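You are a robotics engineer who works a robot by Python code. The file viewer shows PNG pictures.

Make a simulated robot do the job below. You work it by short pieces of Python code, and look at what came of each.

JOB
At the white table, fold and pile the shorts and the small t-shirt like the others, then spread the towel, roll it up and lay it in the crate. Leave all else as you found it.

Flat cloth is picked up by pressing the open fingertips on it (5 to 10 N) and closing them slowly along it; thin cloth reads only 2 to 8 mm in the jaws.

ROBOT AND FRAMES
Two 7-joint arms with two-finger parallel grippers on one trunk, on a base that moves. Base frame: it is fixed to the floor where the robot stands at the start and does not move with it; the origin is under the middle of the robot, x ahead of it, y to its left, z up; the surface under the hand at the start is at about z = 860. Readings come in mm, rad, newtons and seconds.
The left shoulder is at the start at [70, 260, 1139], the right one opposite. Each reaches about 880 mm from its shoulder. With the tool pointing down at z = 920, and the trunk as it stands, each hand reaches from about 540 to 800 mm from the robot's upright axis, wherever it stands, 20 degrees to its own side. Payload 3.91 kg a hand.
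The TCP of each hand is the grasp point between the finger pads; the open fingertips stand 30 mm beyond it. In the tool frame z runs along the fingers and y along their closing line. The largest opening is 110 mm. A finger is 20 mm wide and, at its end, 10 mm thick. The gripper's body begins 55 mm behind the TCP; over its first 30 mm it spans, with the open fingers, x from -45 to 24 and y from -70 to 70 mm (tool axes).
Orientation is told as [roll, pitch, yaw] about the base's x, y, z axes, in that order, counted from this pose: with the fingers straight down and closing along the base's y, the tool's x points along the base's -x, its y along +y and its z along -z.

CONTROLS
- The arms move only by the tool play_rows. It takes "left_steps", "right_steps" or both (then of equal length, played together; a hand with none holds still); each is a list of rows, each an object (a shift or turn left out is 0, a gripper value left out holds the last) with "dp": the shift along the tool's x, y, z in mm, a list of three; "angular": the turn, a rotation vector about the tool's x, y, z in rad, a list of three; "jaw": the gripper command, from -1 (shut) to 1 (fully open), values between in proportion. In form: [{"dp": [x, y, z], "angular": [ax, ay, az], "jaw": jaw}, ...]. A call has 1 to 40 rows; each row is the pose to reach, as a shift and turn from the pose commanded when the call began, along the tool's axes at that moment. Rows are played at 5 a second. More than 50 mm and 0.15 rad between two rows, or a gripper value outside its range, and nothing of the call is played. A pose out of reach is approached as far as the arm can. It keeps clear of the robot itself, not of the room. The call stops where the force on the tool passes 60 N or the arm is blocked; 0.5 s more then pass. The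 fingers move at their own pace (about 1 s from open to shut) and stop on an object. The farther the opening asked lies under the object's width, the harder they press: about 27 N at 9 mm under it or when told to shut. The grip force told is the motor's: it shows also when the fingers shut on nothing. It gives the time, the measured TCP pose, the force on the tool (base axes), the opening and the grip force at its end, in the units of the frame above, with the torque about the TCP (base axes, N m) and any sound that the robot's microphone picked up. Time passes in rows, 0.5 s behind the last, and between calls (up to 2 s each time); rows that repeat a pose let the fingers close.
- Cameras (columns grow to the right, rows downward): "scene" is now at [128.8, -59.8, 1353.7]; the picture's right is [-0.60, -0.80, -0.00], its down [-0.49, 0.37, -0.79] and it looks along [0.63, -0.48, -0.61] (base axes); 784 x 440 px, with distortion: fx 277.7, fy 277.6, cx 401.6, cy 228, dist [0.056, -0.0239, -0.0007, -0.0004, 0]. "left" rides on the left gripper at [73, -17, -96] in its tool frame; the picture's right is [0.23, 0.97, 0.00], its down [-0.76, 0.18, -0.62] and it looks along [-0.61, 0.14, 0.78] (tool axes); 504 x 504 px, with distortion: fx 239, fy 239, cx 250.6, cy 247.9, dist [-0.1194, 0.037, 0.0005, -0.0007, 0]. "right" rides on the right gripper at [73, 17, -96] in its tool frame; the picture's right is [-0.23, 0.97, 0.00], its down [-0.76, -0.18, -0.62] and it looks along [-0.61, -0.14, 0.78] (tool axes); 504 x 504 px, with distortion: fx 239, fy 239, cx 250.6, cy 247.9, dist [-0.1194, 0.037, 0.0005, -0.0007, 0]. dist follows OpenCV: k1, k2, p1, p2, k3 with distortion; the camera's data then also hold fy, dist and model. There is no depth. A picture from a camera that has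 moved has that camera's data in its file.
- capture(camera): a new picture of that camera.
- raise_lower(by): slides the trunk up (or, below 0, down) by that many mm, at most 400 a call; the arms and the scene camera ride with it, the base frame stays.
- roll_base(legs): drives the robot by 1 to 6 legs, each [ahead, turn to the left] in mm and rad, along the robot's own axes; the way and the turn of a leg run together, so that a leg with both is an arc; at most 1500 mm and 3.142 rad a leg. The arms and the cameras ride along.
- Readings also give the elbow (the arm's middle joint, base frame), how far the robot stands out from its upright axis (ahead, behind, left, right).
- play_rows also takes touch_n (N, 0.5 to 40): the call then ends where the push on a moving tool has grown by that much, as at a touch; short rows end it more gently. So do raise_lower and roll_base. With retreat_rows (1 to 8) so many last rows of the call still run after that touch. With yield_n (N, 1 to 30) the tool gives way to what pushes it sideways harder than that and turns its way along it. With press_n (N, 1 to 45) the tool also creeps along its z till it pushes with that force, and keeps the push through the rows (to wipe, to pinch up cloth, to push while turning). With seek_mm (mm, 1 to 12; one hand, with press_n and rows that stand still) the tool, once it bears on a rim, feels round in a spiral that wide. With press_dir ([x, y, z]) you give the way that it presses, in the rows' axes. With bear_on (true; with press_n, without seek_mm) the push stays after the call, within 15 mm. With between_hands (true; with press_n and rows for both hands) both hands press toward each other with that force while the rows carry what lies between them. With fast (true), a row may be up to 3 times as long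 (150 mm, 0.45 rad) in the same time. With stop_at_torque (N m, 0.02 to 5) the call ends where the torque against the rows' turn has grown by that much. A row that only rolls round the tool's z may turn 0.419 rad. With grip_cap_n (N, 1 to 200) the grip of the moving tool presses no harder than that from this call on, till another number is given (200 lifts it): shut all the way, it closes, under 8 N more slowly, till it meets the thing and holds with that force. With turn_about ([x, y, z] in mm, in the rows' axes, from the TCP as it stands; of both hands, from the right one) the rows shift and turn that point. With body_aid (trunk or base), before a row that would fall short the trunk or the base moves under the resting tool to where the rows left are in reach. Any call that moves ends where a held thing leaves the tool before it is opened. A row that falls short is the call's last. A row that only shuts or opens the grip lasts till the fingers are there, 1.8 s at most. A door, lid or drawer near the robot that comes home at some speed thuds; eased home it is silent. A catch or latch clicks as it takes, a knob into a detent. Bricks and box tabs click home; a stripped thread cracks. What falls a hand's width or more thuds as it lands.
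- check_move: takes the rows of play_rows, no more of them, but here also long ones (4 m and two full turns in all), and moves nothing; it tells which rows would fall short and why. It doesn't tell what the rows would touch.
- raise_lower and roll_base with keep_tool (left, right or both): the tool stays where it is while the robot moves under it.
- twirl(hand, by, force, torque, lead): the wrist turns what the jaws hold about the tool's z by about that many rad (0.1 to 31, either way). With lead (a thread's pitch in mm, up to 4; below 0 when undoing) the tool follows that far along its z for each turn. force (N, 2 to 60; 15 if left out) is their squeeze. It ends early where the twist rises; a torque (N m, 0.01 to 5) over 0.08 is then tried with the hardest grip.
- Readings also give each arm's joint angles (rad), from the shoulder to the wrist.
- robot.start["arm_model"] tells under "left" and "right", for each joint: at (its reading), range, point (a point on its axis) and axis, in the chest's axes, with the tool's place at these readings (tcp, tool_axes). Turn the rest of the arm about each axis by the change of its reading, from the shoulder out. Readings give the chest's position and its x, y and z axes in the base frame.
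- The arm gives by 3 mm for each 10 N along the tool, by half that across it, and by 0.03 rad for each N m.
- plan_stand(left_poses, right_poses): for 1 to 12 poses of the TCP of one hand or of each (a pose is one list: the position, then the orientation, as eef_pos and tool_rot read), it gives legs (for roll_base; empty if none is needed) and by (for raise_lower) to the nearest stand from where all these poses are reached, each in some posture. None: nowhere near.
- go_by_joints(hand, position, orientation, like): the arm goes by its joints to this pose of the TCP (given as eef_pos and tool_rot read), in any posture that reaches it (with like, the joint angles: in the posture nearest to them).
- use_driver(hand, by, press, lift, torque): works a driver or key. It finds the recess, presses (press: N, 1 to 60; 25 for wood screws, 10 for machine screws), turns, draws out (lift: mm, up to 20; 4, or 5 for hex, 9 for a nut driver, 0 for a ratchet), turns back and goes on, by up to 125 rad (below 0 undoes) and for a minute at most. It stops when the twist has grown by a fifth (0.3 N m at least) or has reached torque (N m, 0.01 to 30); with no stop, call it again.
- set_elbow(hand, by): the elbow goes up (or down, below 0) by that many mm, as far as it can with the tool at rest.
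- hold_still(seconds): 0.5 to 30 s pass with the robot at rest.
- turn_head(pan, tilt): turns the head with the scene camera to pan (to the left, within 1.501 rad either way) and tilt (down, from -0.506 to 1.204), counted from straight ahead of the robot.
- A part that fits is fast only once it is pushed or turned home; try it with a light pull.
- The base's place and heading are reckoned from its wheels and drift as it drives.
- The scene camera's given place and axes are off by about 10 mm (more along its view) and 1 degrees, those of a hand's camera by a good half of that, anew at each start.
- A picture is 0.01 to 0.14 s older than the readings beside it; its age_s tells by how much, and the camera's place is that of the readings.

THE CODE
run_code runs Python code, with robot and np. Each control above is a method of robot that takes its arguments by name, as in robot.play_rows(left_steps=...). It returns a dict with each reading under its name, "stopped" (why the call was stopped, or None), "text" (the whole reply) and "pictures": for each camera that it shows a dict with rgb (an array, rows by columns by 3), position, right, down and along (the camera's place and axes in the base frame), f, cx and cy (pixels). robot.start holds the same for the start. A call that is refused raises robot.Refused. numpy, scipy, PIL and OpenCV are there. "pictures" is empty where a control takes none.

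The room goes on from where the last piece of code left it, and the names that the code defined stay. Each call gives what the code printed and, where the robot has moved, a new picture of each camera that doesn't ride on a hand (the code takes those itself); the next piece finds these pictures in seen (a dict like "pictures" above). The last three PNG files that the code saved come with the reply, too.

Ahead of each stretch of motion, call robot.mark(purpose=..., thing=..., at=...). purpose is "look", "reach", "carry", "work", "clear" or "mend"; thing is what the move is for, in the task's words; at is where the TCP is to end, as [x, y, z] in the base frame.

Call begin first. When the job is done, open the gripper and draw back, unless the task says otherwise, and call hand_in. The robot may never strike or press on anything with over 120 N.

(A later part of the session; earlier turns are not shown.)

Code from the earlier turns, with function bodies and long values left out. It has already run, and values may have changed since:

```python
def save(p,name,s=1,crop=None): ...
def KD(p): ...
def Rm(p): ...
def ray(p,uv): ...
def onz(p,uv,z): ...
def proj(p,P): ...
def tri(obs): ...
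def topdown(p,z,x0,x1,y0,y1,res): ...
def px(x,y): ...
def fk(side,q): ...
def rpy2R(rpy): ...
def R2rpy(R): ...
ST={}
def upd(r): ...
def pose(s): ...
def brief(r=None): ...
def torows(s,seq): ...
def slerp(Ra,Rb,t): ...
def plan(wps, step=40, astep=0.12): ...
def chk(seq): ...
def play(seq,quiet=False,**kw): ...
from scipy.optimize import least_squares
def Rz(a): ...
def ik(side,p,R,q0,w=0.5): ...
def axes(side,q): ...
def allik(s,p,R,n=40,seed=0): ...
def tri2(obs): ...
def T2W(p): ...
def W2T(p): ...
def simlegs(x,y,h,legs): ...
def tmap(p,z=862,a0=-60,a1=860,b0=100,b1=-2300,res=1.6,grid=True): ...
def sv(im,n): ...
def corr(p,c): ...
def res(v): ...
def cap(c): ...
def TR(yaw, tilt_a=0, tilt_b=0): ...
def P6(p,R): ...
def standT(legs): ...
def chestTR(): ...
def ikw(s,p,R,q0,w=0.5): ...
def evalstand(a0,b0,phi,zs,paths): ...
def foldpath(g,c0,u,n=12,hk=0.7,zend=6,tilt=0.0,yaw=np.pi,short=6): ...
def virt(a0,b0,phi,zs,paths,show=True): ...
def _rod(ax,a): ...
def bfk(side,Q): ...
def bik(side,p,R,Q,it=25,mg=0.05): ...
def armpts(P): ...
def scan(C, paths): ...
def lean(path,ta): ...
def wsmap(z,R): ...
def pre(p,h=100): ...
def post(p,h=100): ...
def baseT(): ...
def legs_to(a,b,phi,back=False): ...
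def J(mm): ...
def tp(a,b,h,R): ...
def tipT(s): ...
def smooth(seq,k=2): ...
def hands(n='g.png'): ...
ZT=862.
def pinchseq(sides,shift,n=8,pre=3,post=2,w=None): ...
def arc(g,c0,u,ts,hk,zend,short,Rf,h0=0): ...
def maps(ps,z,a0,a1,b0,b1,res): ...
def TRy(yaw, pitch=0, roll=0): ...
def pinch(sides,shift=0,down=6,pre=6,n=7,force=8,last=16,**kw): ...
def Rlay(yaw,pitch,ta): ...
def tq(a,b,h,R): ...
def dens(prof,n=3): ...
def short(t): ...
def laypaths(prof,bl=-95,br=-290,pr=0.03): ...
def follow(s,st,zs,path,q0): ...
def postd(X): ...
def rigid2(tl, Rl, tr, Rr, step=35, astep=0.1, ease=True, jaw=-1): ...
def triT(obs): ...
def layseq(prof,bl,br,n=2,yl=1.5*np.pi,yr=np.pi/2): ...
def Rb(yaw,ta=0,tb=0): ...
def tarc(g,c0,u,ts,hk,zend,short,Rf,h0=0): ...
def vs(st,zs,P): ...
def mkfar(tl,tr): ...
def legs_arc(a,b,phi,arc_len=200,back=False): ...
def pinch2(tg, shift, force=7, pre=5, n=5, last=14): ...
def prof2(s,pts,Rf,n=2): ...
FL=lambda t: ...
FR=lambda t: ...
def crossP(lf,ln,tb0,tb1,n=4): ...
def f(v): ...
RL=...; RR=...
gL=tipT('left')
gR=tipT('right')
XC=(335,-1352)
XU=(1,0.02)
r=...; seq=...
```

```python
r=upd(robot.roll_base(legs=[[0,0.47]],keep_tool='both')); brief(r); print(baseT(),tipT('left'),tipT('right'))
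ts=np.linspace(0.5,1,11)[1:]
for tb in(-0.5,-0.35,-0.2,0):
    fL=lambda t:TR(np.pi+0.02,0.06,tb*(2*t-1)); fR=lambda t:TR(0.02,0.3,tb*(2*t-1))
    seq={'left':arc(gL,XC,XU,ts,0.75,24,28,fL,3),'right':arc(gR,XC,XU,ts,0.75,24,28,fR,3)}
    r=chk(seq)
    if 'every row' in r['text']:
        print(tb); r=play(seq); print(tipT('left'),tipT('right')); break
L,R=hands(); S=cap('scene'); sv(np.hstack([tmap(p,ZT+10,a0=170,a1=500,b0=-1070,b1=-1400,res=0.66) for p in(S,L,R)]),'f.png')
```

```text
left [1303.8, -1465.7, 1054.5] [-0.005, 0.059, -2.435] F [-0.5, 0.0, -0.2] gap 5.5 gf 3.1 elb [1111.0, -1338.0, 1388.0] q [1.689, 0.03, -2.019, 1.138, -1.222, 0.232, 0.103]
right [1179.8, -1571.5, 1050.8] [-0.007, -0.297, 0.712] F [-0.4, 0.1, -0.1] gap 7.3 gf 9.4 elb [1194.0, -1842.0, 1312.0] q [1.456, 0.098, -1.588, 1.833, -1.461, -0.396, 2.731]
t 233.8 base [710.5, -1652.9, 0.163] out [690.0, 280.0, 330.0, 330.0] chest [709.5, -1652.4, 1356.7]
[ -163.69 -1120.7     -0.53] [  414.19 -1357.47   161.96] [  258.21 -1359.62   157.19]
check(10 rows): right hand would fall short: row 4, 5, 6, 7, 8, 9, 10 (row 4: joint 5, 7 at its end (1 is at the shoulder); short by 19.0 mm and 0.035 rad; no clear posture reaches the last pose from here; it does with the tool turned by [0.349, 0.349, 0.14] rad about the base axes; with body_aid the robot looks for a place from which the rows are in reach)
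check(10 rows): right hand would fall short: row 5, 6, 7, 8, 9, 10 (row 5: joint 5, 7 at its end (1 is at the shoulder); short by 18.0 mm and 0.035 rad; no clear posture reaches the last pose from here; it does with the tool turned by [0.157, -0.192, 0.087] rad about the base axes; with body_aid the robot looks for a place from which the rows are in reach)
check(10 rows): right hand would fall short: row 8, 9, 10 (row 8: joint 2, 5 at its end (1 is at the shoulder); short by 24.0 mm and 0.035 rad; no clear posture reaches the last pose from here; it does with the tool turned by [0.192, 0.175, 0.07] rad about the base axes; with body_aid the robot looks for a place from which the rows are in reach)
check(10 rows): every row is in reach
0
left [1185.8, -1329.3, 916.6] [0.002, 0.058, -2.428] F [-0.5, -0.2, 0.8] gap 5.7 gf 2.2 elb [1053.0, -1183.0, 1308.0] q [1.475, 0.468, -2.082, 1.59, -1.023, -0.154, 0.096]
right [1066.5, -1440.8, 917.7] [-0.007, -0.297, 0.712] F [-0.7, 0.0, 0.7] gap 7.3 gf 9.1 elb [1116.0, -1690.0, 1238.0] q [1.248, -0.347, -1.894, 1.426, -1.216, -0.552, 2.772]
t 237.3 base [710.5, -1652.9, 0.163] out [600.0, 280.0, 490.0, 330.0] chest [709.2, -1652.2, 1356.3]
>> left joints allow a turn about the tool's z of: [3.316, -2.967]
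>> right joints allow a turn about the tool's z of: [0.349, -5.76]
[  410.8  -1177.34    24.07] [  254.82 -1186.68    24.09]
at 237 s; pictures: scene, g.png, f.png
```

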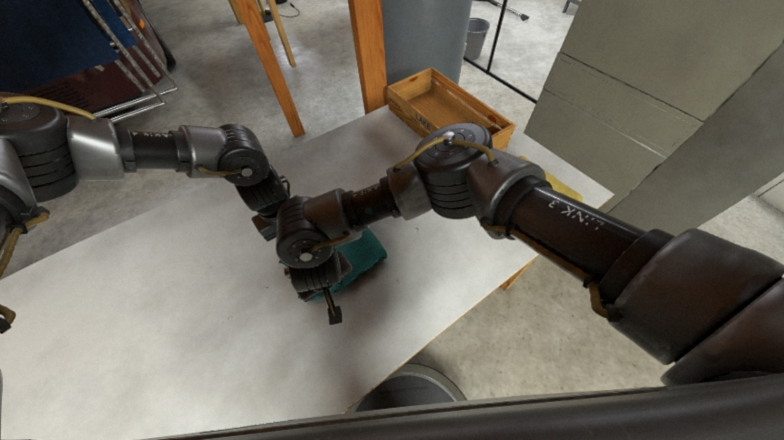

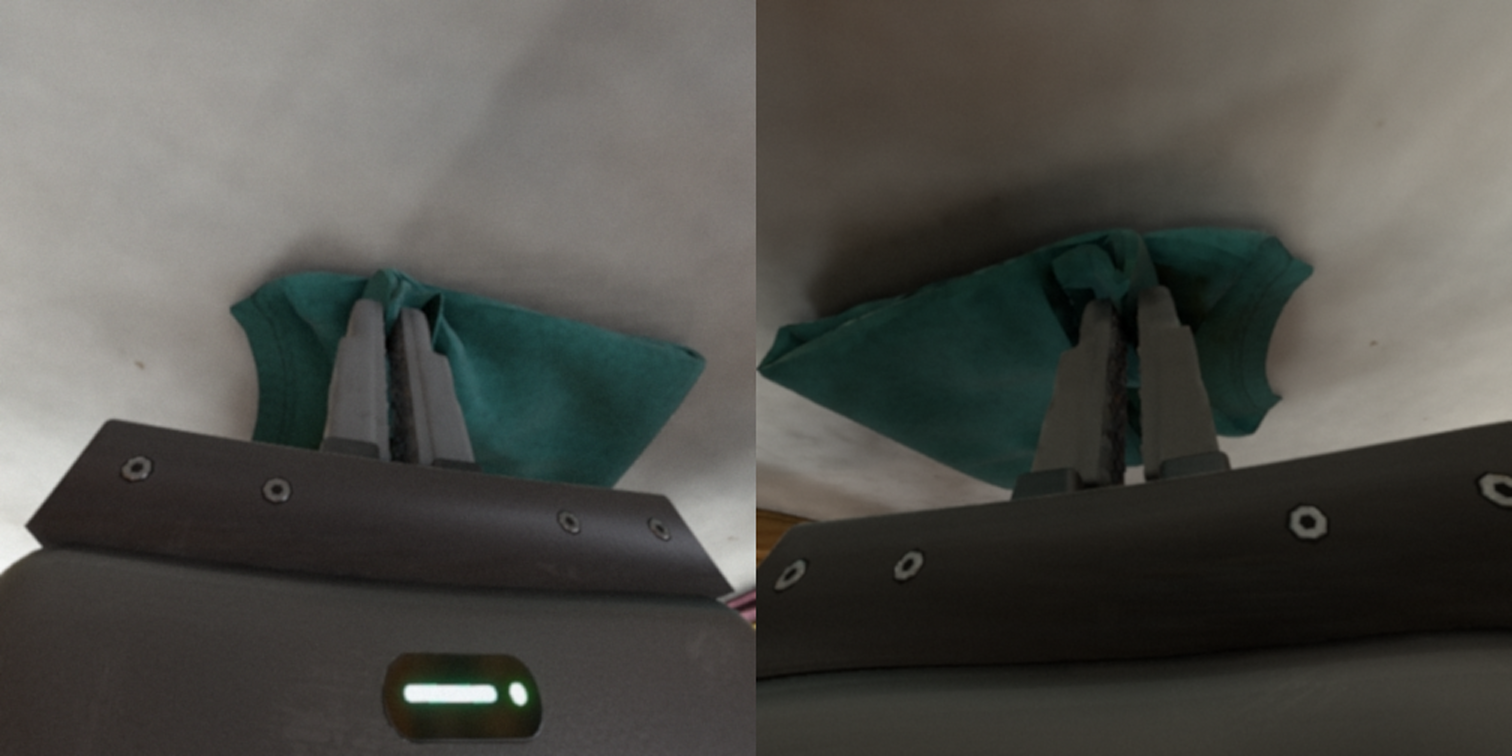

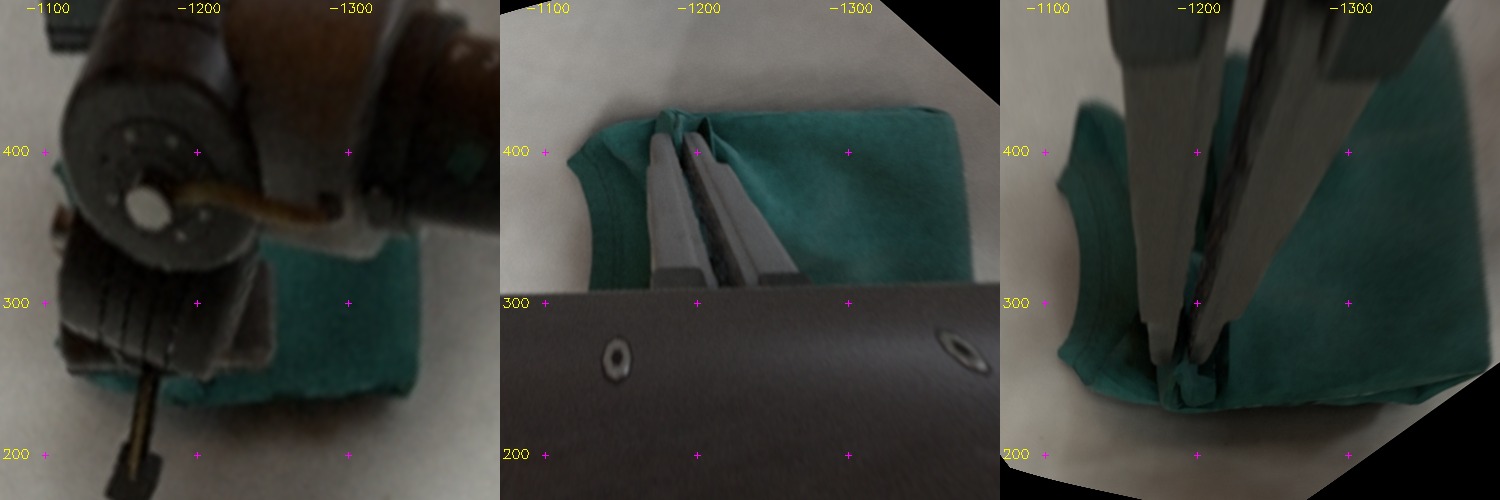

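```python
RL=TR(np.pi+0.02,0.06); RR=TR(0.02,0.3)
wp={'left':[(tp(411,-1177,26,RL),RL,J(14)),(tp(411,-1176,27,RL),RL,J(22)),(tp(410,-1148,28,RL),RL,J(22)),(tp(412,-1150,75,RL),RL,J(30)),(tp(410,-1290,110,RL),RL,J(50))],
 'right':[(tp(255,-1186,26,RR),RR,J(14)),(tp(255,-1185,27,RR),RR,J(22)),(tp(254,-1155,28,RR),RR,J(22)),(tp(254,-1160,75,RR),RR,J(30)),(tp(250,-1300,110,RR),RR,J(50))]}
seq=plan(wp,step=[10,10,10,25,40]); r=chk(seq)
if 'every row' in r['text']:
    robot.mark(purpose='clear',thing="the t-shirt's hem",at=seq['left'][-1][0].tolist())
    r=play(seq)
    L,R=hands(); S=cap('scene'); sv(np.hstack([tmap(p,ZT+14,a0=170,a1=500,b0=-1070,b1=-1400,res=0.66) for p in(S,L,R)]),'f.png')
```

```text
check(12 rows): every row is in reach
left [1258.0, -1417.8, 1001.9] [-0.002, 0.061, -2.428] F [-0.2, 0.1, 0.3] gap 49.7 gf 0.0 elb [1098.0, -1271.0, 1359.0] q [1.611, 0.211, -2.011, 1.391, -1.166, 0.052, 0.173]
right [1135.6, -1532.1, 1003.1] [-0.007, -0.309, 0.724] F [-0.6, 0.1, 0.1] gap 50.4 gf 0.1 elb [1181.0, -1787.0, 1312.0] q [1.47, -0.052, -1.808, 1.801, -1.279, -0.449, 2.836]
t 241.3 base [710.5, -1652.9, 0.163] out [650.0, 280.0, 390.0, 320.0] chest [709.1, -1651.5, 1356.8]
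>> left joints allow a turn about the tool's z of: [3.316, -2.967]
>> right joints allow a turn about the tool's z of: [0.175, -5.411]
at 241 s; pictures: scene, g.png, f.png
```

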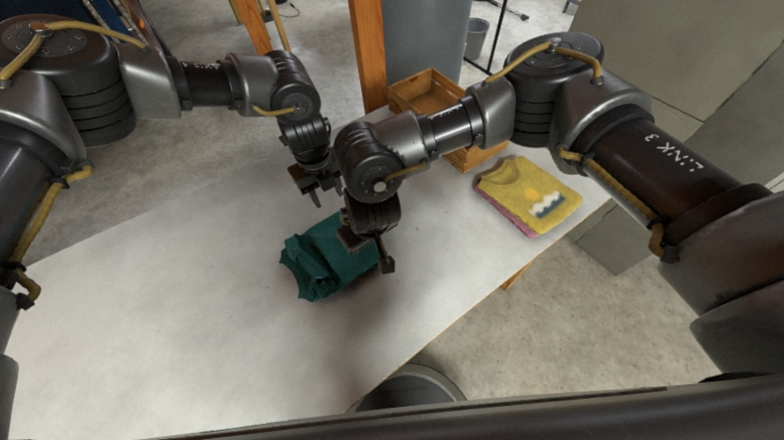

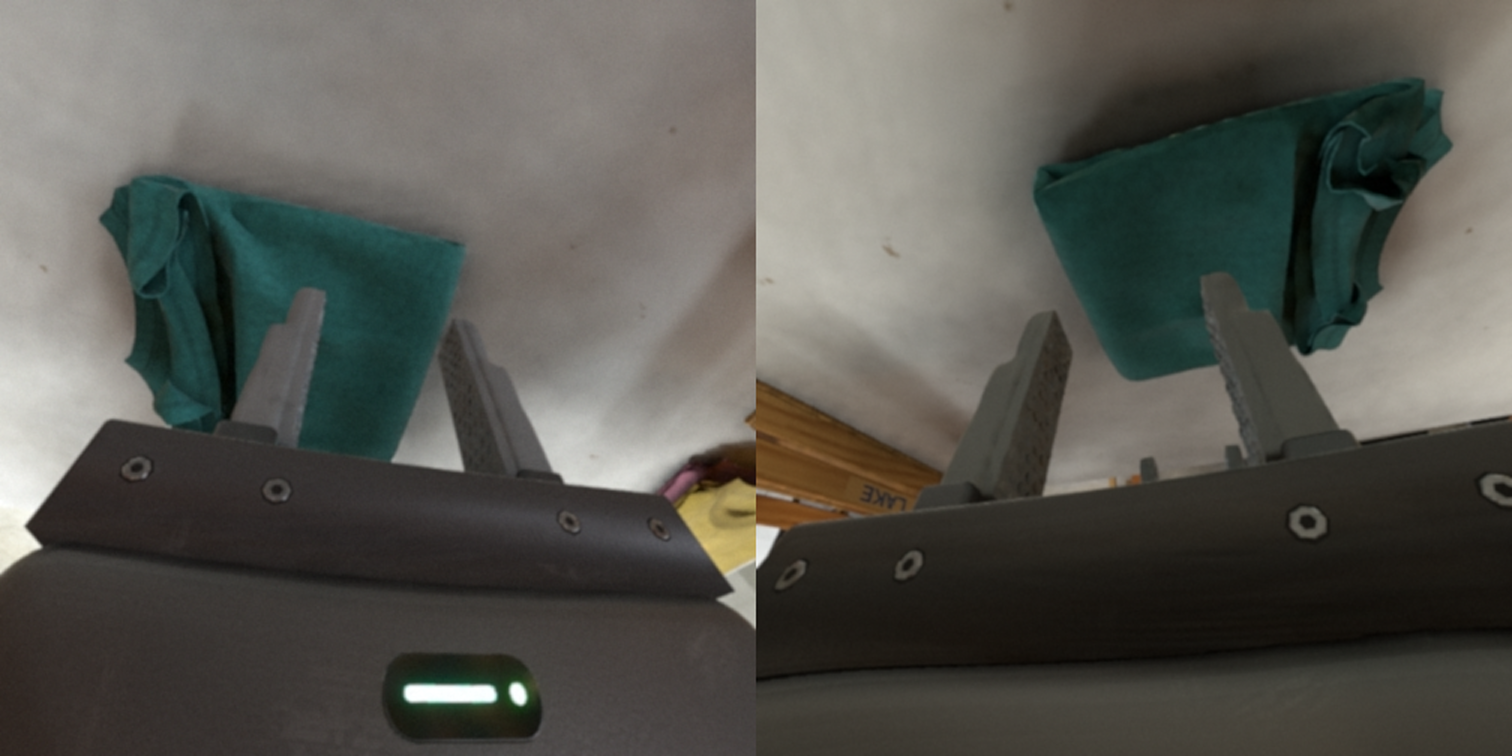

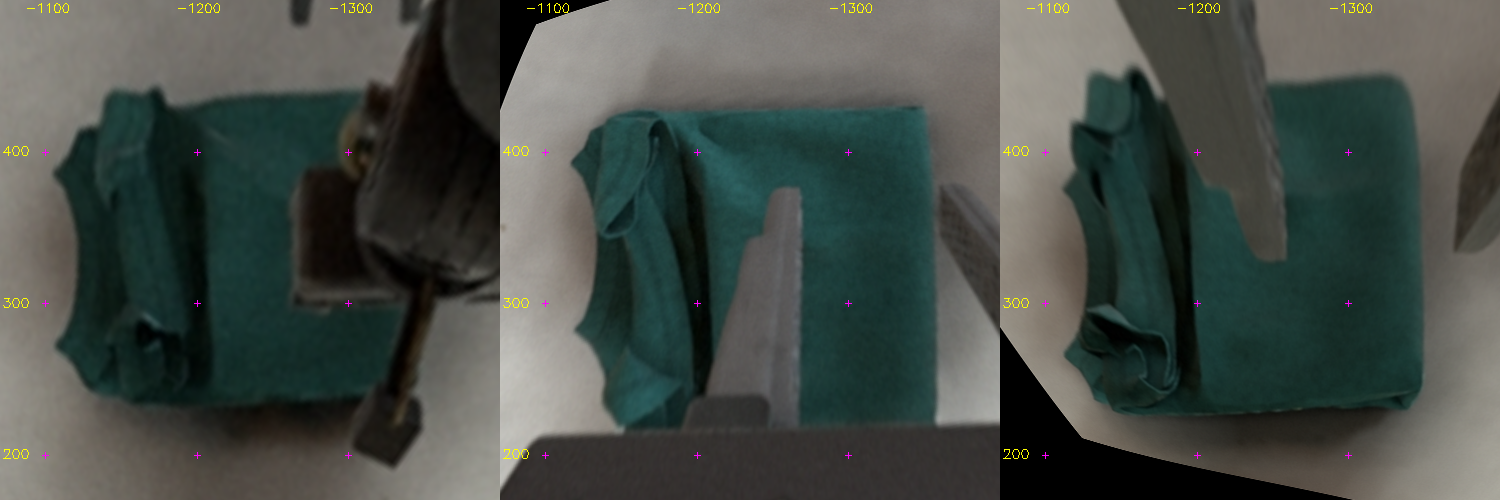

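```python
for lf,ln in((-0.08,0.17),(-0.02,0.22),(0.06,0.3)):
    RL=TR(np.pi+0.02,lf,0.07); RR=TR(0.04,ln,0.07)
    seq=smooth(plan({'left':[(tp(410,-1326,70,RL),RL,J(50)),(tp(410,-1328,28,RL),RL,J(50))],'right':[(tp(255,-1326,70,RR),RR,J(50)),(tp(255,-1328,28,RR),RR,J(50))]},step=[25,20],astep=0.1),1)
    r=chk({s:q+[(q[-1][0]+[0,0,d],q[-1][1],None) for d in(-32,60,160,260)] for s,q in seq.items()})
    if 'every row' in r['text']:
        robot.mark(purpose='reach',thing="the folded t-shirt's fold edge",at=seq['left'][-1][0].tolist())
        print(lf,ln); r=play(seq); L,R=hands(); print(tipT('left'),tipT('right'))
        sv(np.hstack([tmap(L,ZT+14,a0=320,a1=470,b0=-1250,b1=-1400,res=0.25),tmap(R,ZT+14,a0=190,a1=340,b0=-1250,b1=-1400,res=0.25)]),'f.png'); break
```

```text
check(10 rows): every row is in reach
-0.08 0.17
left [1286.1, -1444.3, 920.8] [-0.068, -0.077, -2.424] F [-0.2, 0.2, 0.2] gap 49.7 gf 0.0 elb [1108.0, -1366.0, 1287.0] q [1.428, -0.045, -2.149, 0.784, -1.126, 0.353, -0.098]
right [1160.8, -1548.1, 921.7] [0.063, -0.169, 0.726] F [-0.3, 0.0, 0.1] gap 50.4 gf 0.0 elb [1177.0, -1809.0, 1260.0] q [1.333, 0.002, -1.873, 1.534, -1.105, -0.326, 2.496]
t 243.7 base [710.5, -1652.9, 0.163] out [690.0, 280.0, 330.0, 320.0] chest [709.4, -1652.3, 1357.4]
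>> left joints allow a turn about the tool's z of: [3.142, -3.491]
>> right joints allow a turn about the tool's z of: [0.698, -5.76]
[  410.17 -1327.88    28.19] [  254.78 -1327.38    28.5 ]
at 244 s; pictures: scene, g.png, f.png
```

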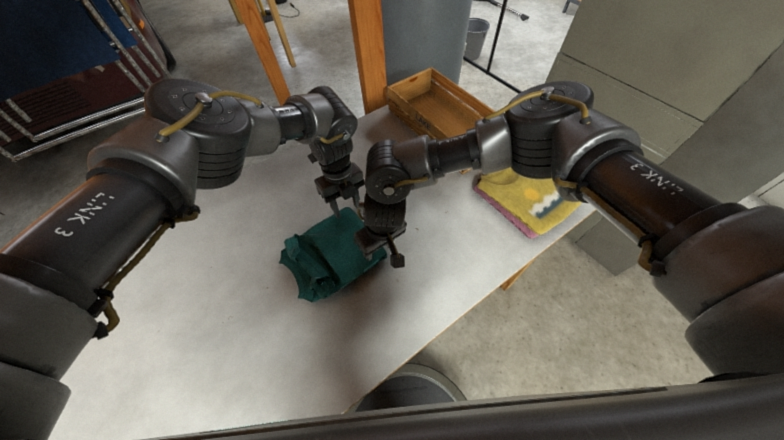

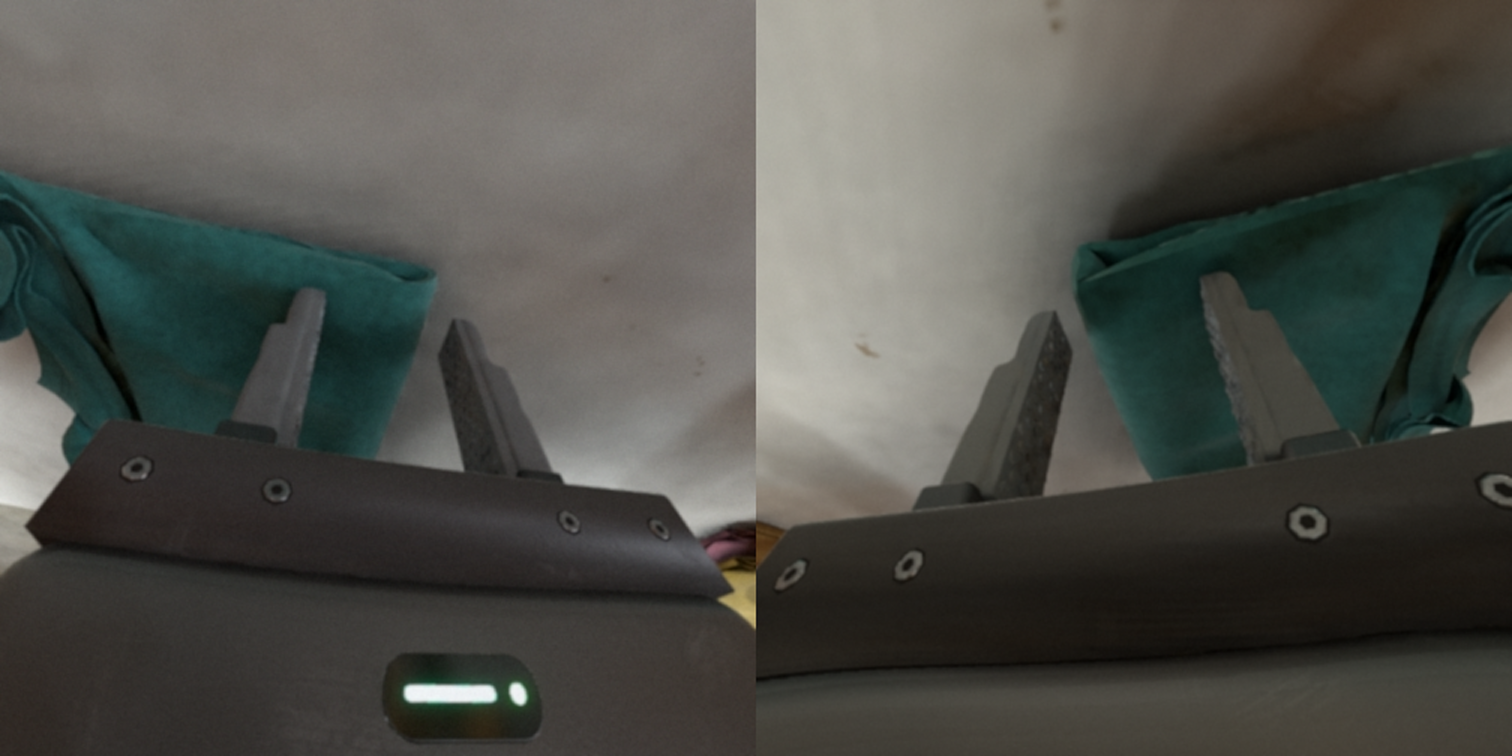

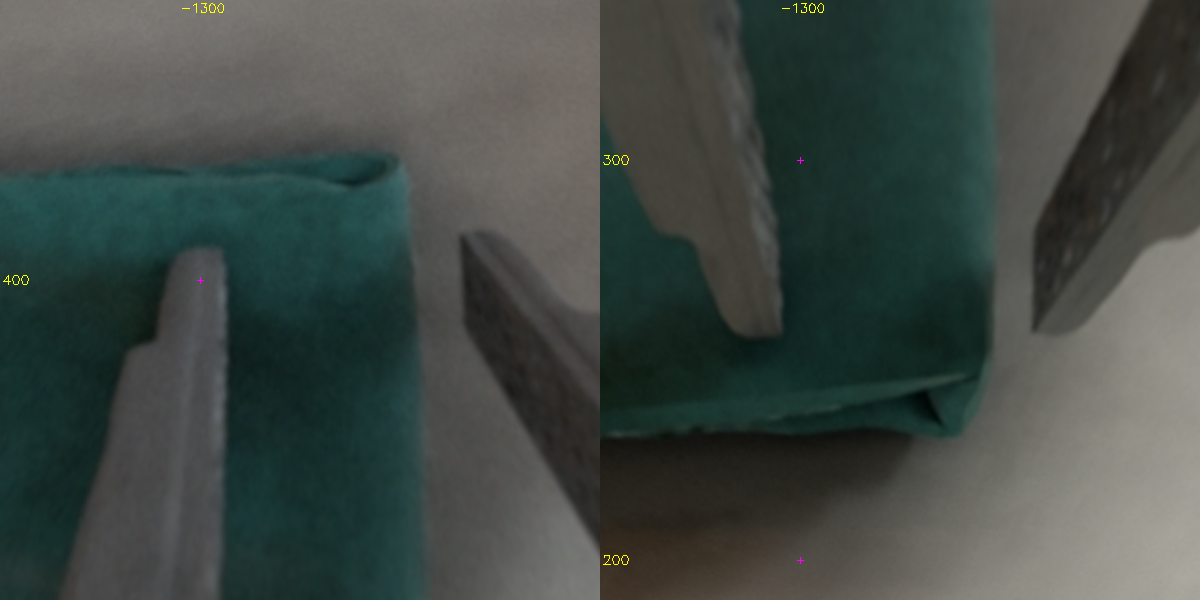

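```python
robot.mark(purpose='work',thing="pinch the folded t-shirt at its fold",at=tp(408,-1310,3,RL).tolist())
r=pinch2({'left':(408,-1331,9),'right':(259,-1331,9)},{'left':-0.8,'right':0.8},force=7,pre=7,n=6,last=18); gL=tipT('left');gR=tipT('right'); print(gL,gR)
L,R=hands()
```

```text
left [1273.9, -1436.3, 898.2] [-0.068, -0.077, -2.426] F [0.7, -1.7, 6.7] gap 8.4 gf 16.9 elb [1105.0, -1355.0, 1273.0] q [1.389, -0.014, -2.142, 0.815, -1.1, 0.305, -0.094]
right [1155.2, -1533.7, 897.6] [0.068, -0.171, 0.721] F [1.3, -1.4, 6.8] gap 7.7 gf 20.0 elb [1167.0, -1795.0, 1240.0] q [1.278, -0.04, -1.883, 1.443, -1.07, -0.344, 2.445]
t 247.2 base [710.5, -1652.9, 0.161] out [680.0, 280.0, 330.0, 320.0] chest [708.3, -1653.0, 1357.4]
>> left joints allow a turn about the tool's z of: [3.142, -3.665]
>> right joints allow a turn about the tool's z of: [0.698, -5.76]
[  405.92 -1313.92     5.59] [  259.76 -1312.6      4.4 ]
at 248 s; pictures: scene, g.png
```

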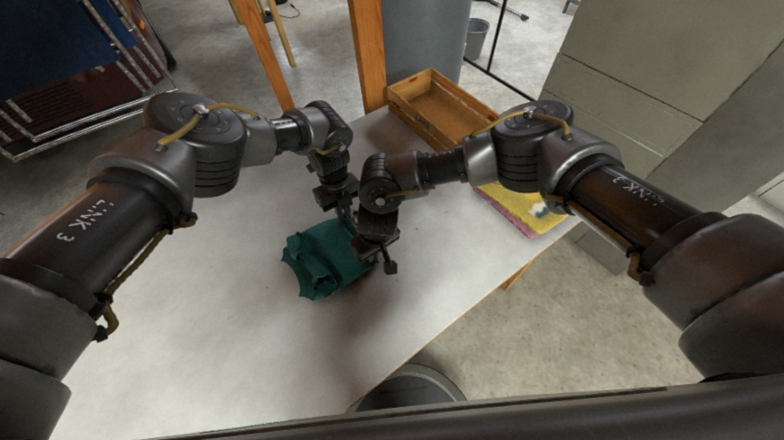

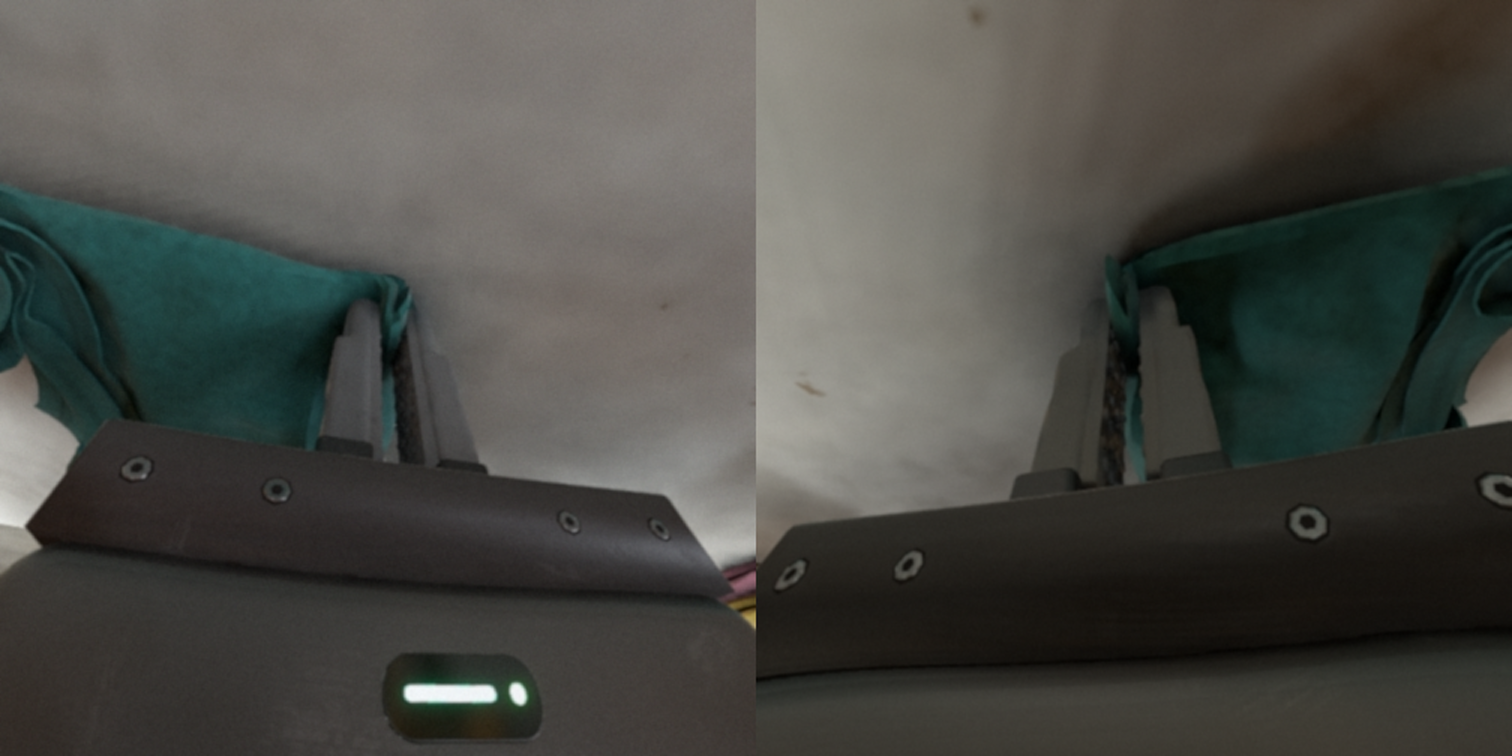

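```python
RL=TR(np.pi+0.02,-0.08,0); RR=TR(0.03,0.17,0)
seq=plan({'left':[(tp(406,-1312,30,RL),RL,-1),(tp(404,-1280,180,RL),RL,-1),(tp(400,-1300,305,RL),RL,-1)],'right':[(tp(259,-1312,30,RR),RR,-1),(tp(257,-1280,180,RR),RR,-1),(tp(253,-1300,305,RR),RR,-1)]},step=[12,26,28])
r=chk(seq)
if 'every row' in r['text']:
    robot.mark(purpose='carry',thing='the folded t-shirt to its pile',at=seq['left'][-1][0].tolist())
    r=play(seq)
L,R=hands(); S=cap('scene'); save(S,'s.png',4,(180,100,480,340))
```

```text
check(14 rows): every row is in reach
left [1257.6, -1427.0, 1195.1] [-0.002, -0.082, -2.422] F [-0.6, -0.1, -0.2] gap 7.7 gf 15.4 elb [1070.0, -1280.0, 1503.0] q [2.005, 0.201, -2.056, 1.408, -1.239, 0.564, 0.171]
right [1138.7, -1525.4, 1195.4] [-0.007, -0.166, 0.726] F [0.0, 0.1, -0.4] gap 7.3 gf 18.4 elb [1147.0, -1781.0, 1514.0] q [2.016, -0.084, -1.765, 1.805, -1.208, 0.215, 2.929]
t 253.6 base [710.5, -1652.9, 0.163] out [660.0, 280.0, 390.0, 320.0] chest [709.2, -1652.6, 1357.5]
>> left joints allow a turn about the tool's z of: [3.491, -2.793]
>> right joints allow a turn about the tool's z of: [0.0, -5.236]
at 254 s; pictures: scene, g.png, s.png
```

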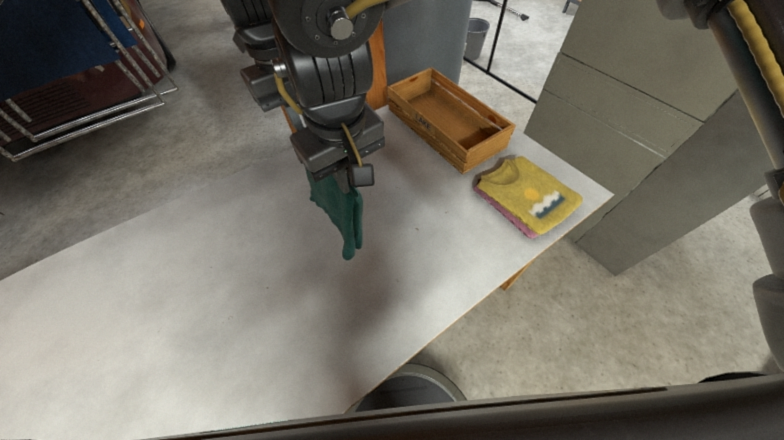

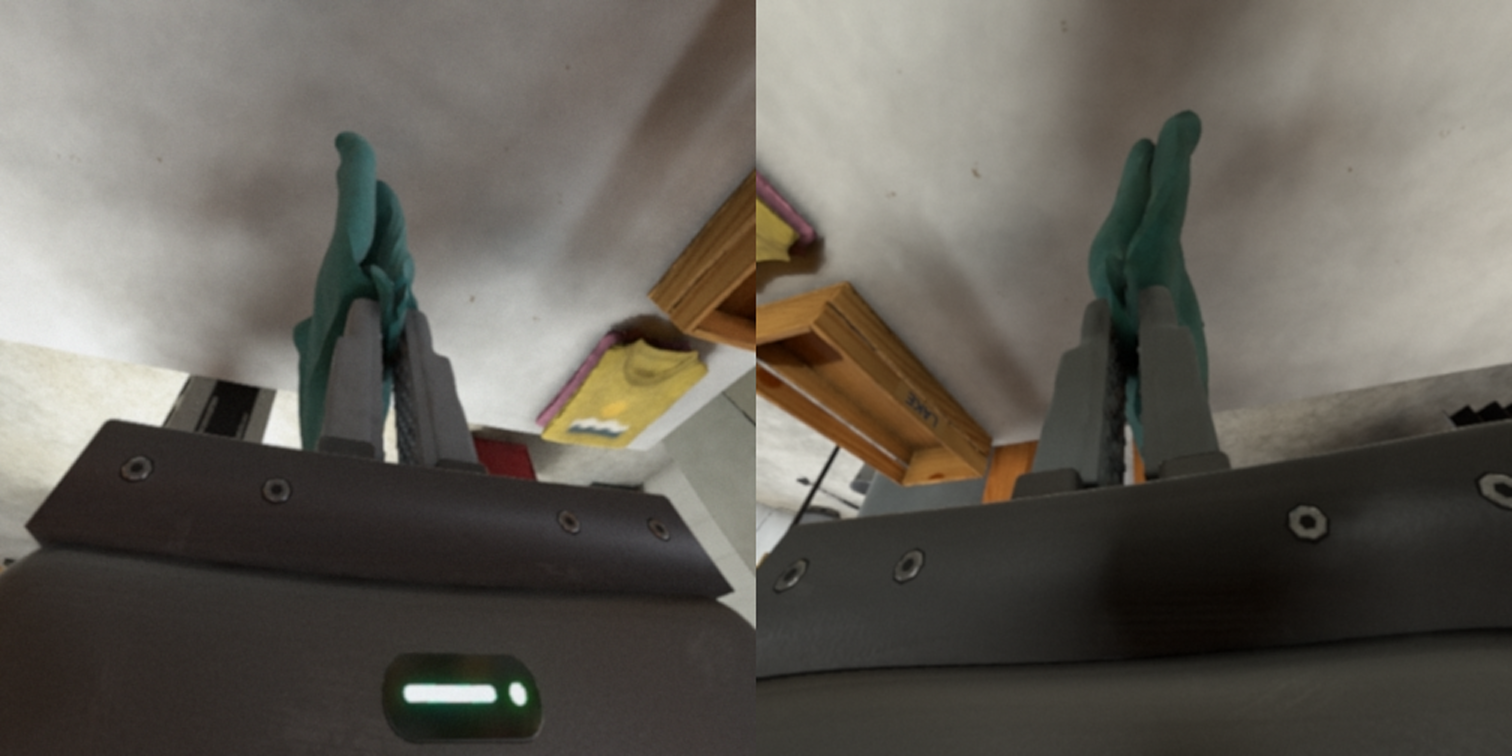

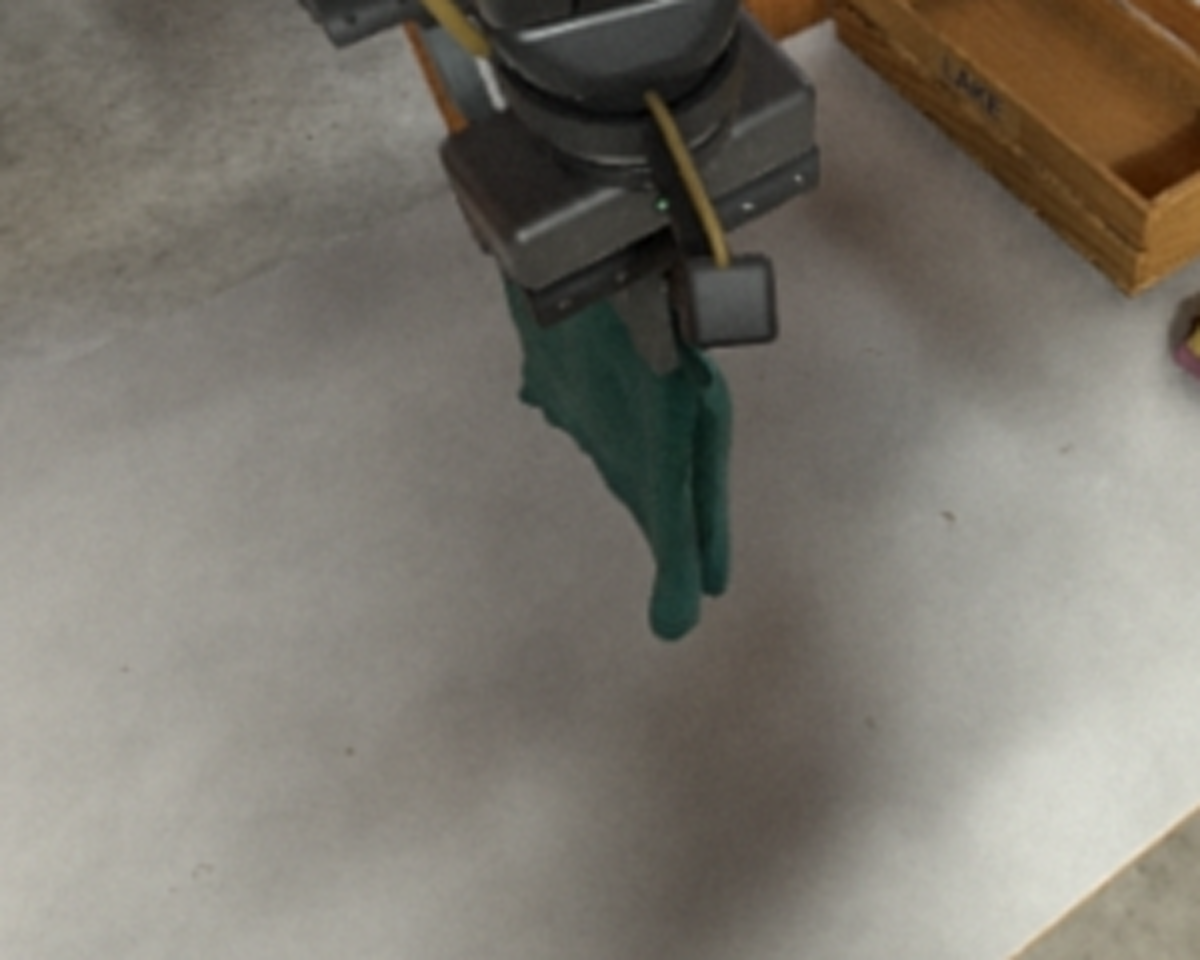

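```python
def laypaths2(prof,bl,br,pl=-0.08,pr=-0.17):
    return {'left':[(tq(a,bl,h,Rlay(1.5*np.pi,pl,t)),Rlay(1.5*np.pi,pl,t)) for a,h,t in prof],'right':[(tq(a,br,h,Rlay(np.pi/2,pr,t)),Rlay(np.pi/2,pr,t)) for a,h,t in prof]}
prof=[(290,290,0.3),(290,245,0.3),(220,200,0.4),(150,130,0.6),(85,56,0.85),(50,80,0.7)]
P=laypaths2(dens(prof,2),-1705,-1852)
for st in[(-420,-1700,-0.15),(-400,-1660,-0.22),(-400,-1720,-0.1),(-380,-1620,-0.3),(-440,-1740,-0.06)]: print(st,vs(st,1358,P))
print('cooler',W2T(onz(cap('scene'),[(700,430)],0)))
```

```text
(-420, -1700, -0.15) every row is in reach
(-400, -1660, -0.22) left : row 9 (row 9: joint 2, 3, 5 at its end ; short by 4.0 mm and 0.017 rad)
(-400, -1720, -0.1) every row is in reach
(-380, -1620, -0.3) left : row 9, 10, 11 (row 9: joint 2, 5 at its end ; short by 21.0 mm and 0.052 rad)
(-440, -1740, -0.06) every row is in reach
cooler [[ -858.89 -2175.77     0.  ]]
at 254 s; pictures: scene
```

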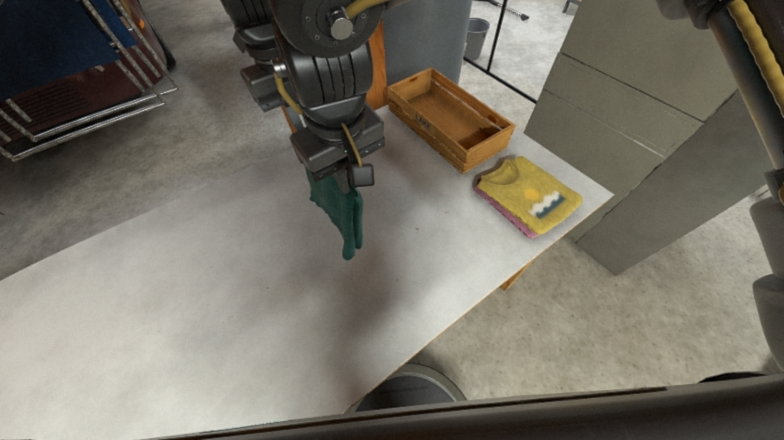

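```python
x,y,h=baseT()
def f(v): return simlegs(x,y,h,[[-130,-0.45],[0,v[0]],[v[1],0],[150,-0.14-h+0.45-v[0]]])[-1][:2]-[-415,-1705]
v=least_squares(f,[-1.0,550]).x; legs=[[-130.,-0.45],[0.,float(v[0])],[float(v[1]),0.],[150.,float(-0.14-h+0.45-v[0])]]; print(legs)
Pp=simlegs(x,y,h,legs)
def colc(Pp): return min((-(Pp[:,0]+xx*np.cos(Pp[:,2])+105*np.abs(np.sin(Pp[:,2])))).min() for xx in(-40,-220))
print('column clearance',colc(Pp),'farthest hand b',(Pp[:,1]+670*np.sin(Pp[:,2])).min())
if colc(Pp)>50:
    robot.mark(purpose='carry',thing='the folded t-shirt to its pile',at=T2W([280,-1705,1180]).tolist())
    r=upd(robot.roll_base(legs=legs)); brief(r); print(baseT(),tipT('left'),tipT('right'))
    upd(robot.turn_head(pan=0.0,tilt=0.85))
    S=cap('scene'); L,R=hands(); sv(tmap(S,ZT+38,a0=-50,a1=500,b0=-1500,b1=-2100,res=0.6),'f.png')
```

```text
[[-130.0, -0.45], [0.0, -0.9695893658503935], [602.4711304326005, 0.0], [150.0, 1.8091152365046916]]
column clearance 79.1406627369562 farthest hand b -2297.4098240110316
left [1315.1, -1838.8, 1195.3] [-0.002, -0.082, -2.014] F [-0.4, -0.7, -0.4] gap 7.0 gf 14.0 elb [1085.0, -1778.0, 1503.0] q [2.005, 0.199, -2.053, 1.407, -1.243, 0.562, 0.171]
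right [1245.3, -1976.6, 1195.3] [-0.007, -0.164, 1.14] F [0.0, 0.2, -0.4] gap 7.0 gf 18.0 elb [1354.0, -2208.0, 1513.0] q [2.014, -0.082, -1.763, 1.805, -1.211, 0.216, 2.92]
t 266.2 base [898.3, -2264.1, 0.575] out [660.0, 280.0, 390.0, 320.0] chest [900.8, -2263.1, 1357.5]
[ -407.6  -1712.36    -0.12] [  180.04 -1652.51   302.58] [   44.98 -1710.81   302.07]
at 267 s; pictures: scene, g.png, f.png
```

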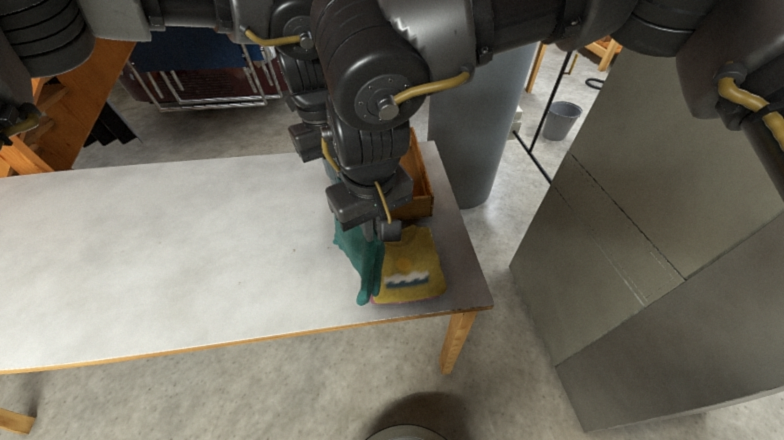

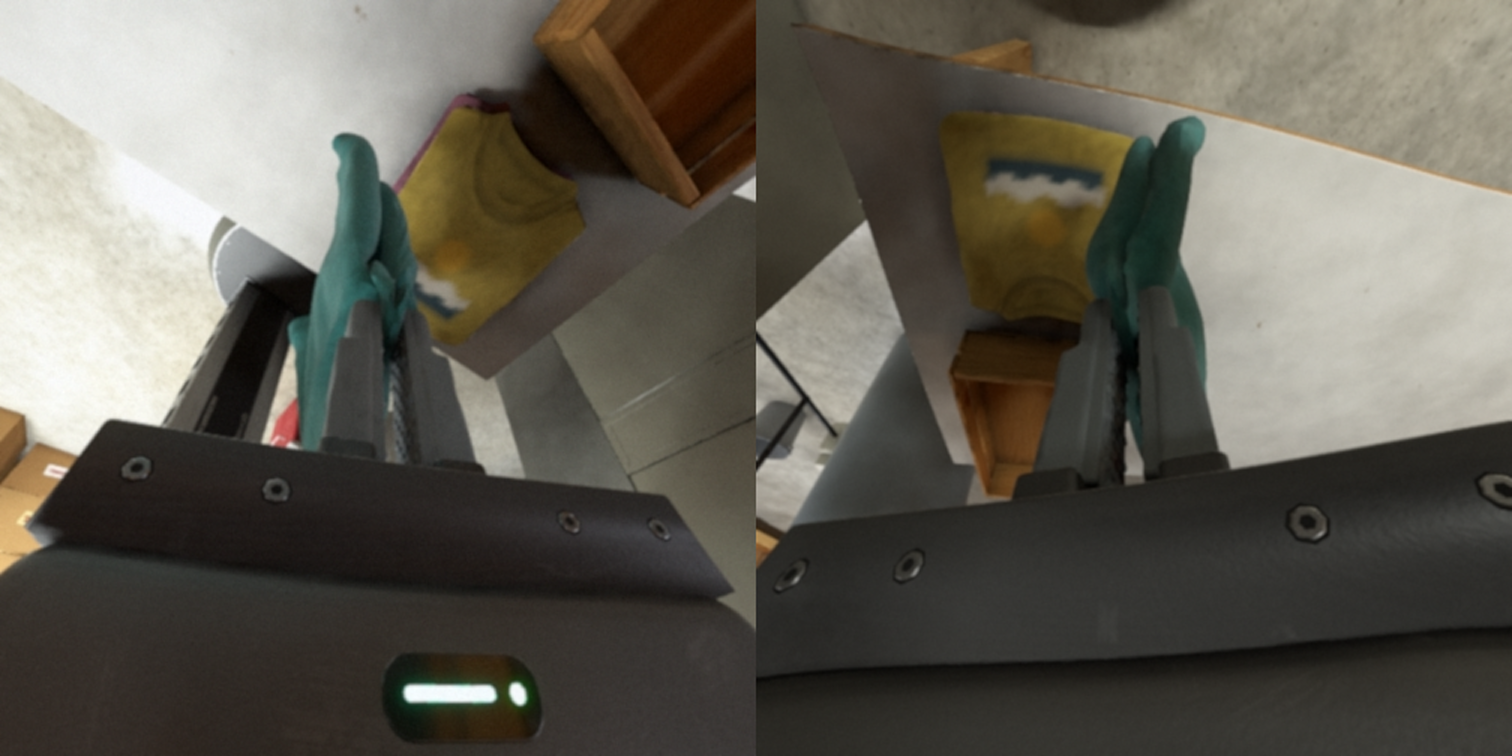

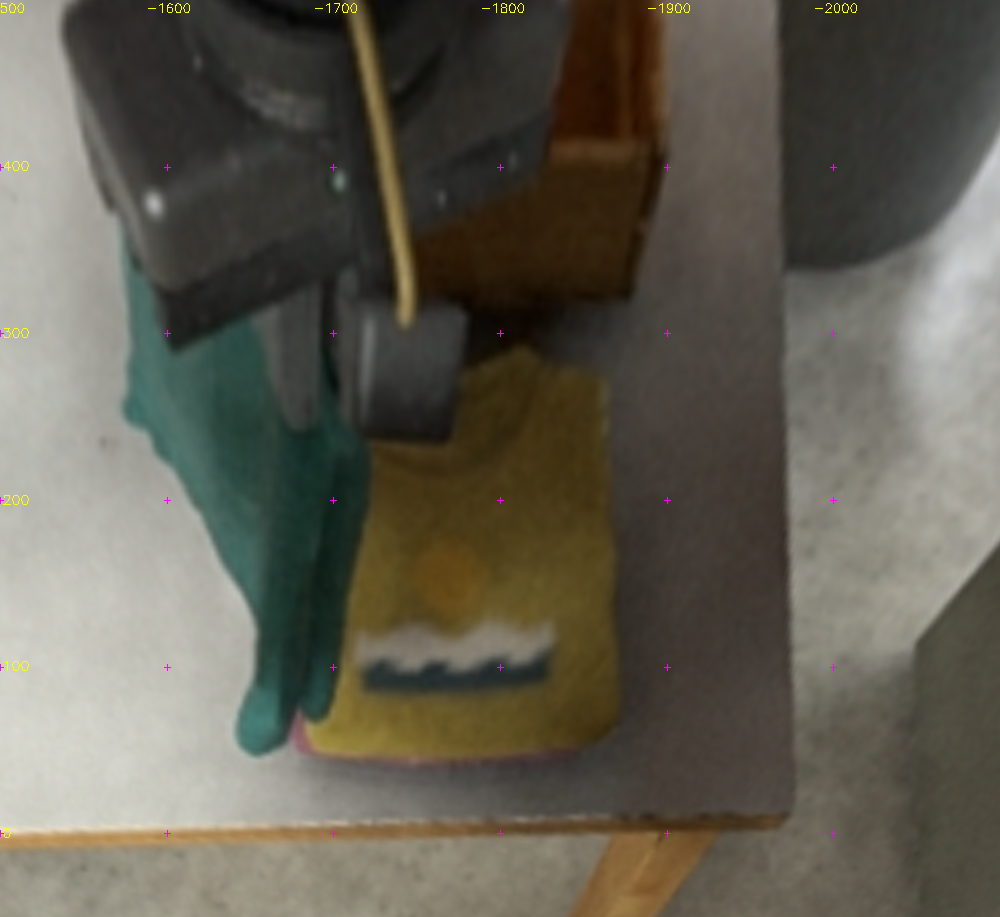

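```python
Y2L=1.5*np.pi+0.04; Y2R=np.pi/2+0.04
seq=rigid2((255,-1693,300),Rlay(Y2L,-0.08,0.2),(261,-1840,300),Rlay(Y2R,-0.17,0.2))
r=chk(seq)
if 'every row' in r['text']: r=play(seq)
L,R=hands(); S=cap('scene'); save(S,'s.png',5,(300,110,520,330)); print(tipT('left'),tipT('right'))
sv(np.hstack([tmap(p,ZT+38,a0=0,a1=400,b0=-1620,b1=-1950,res=0.66) for p in(S,L,R)]),'f.png')
```

```text
check(15 rows): every row is in reach
left [1391.7, -1826.0, 1191.4] [0.204, -0.084, -0.852] F [-0.4, -0.3, -0.6] gap 6.8 gf 12.9 elb [1105.9, -1787.0, 1474.0] q [1.908, 0.152, -1.923, 1.262, -1.239, 0.237, 1.29]
right [1494.8, -1940.0, 1192.3] [-0.206, -0.161, 2.337] F [-0.8, 0.1, -0.5] gap 7.0 gf 17.9 elb [1389.0, -2236.0, 1490.0] q [1.976, 0.019, -2.204, 1.119, -0.878, 0.545, 1.086]
t 271.7 base [898.3, -2264.1, 0.575] out [720.0, 280.0, 370.0, 330.0] chest [900.9, -2262.6, 1358.3]
>> left joints allow a turn about the tool's z of: [4.538, -1.745]
>> right joints allow a turn about the tool's z of: [2.269, -4.363]
[  255.48 -1693.05   299.29] [  261.37 -1839.17   299.71]
at 273 s; pictures: scene, g.png, s.png, f.png
```

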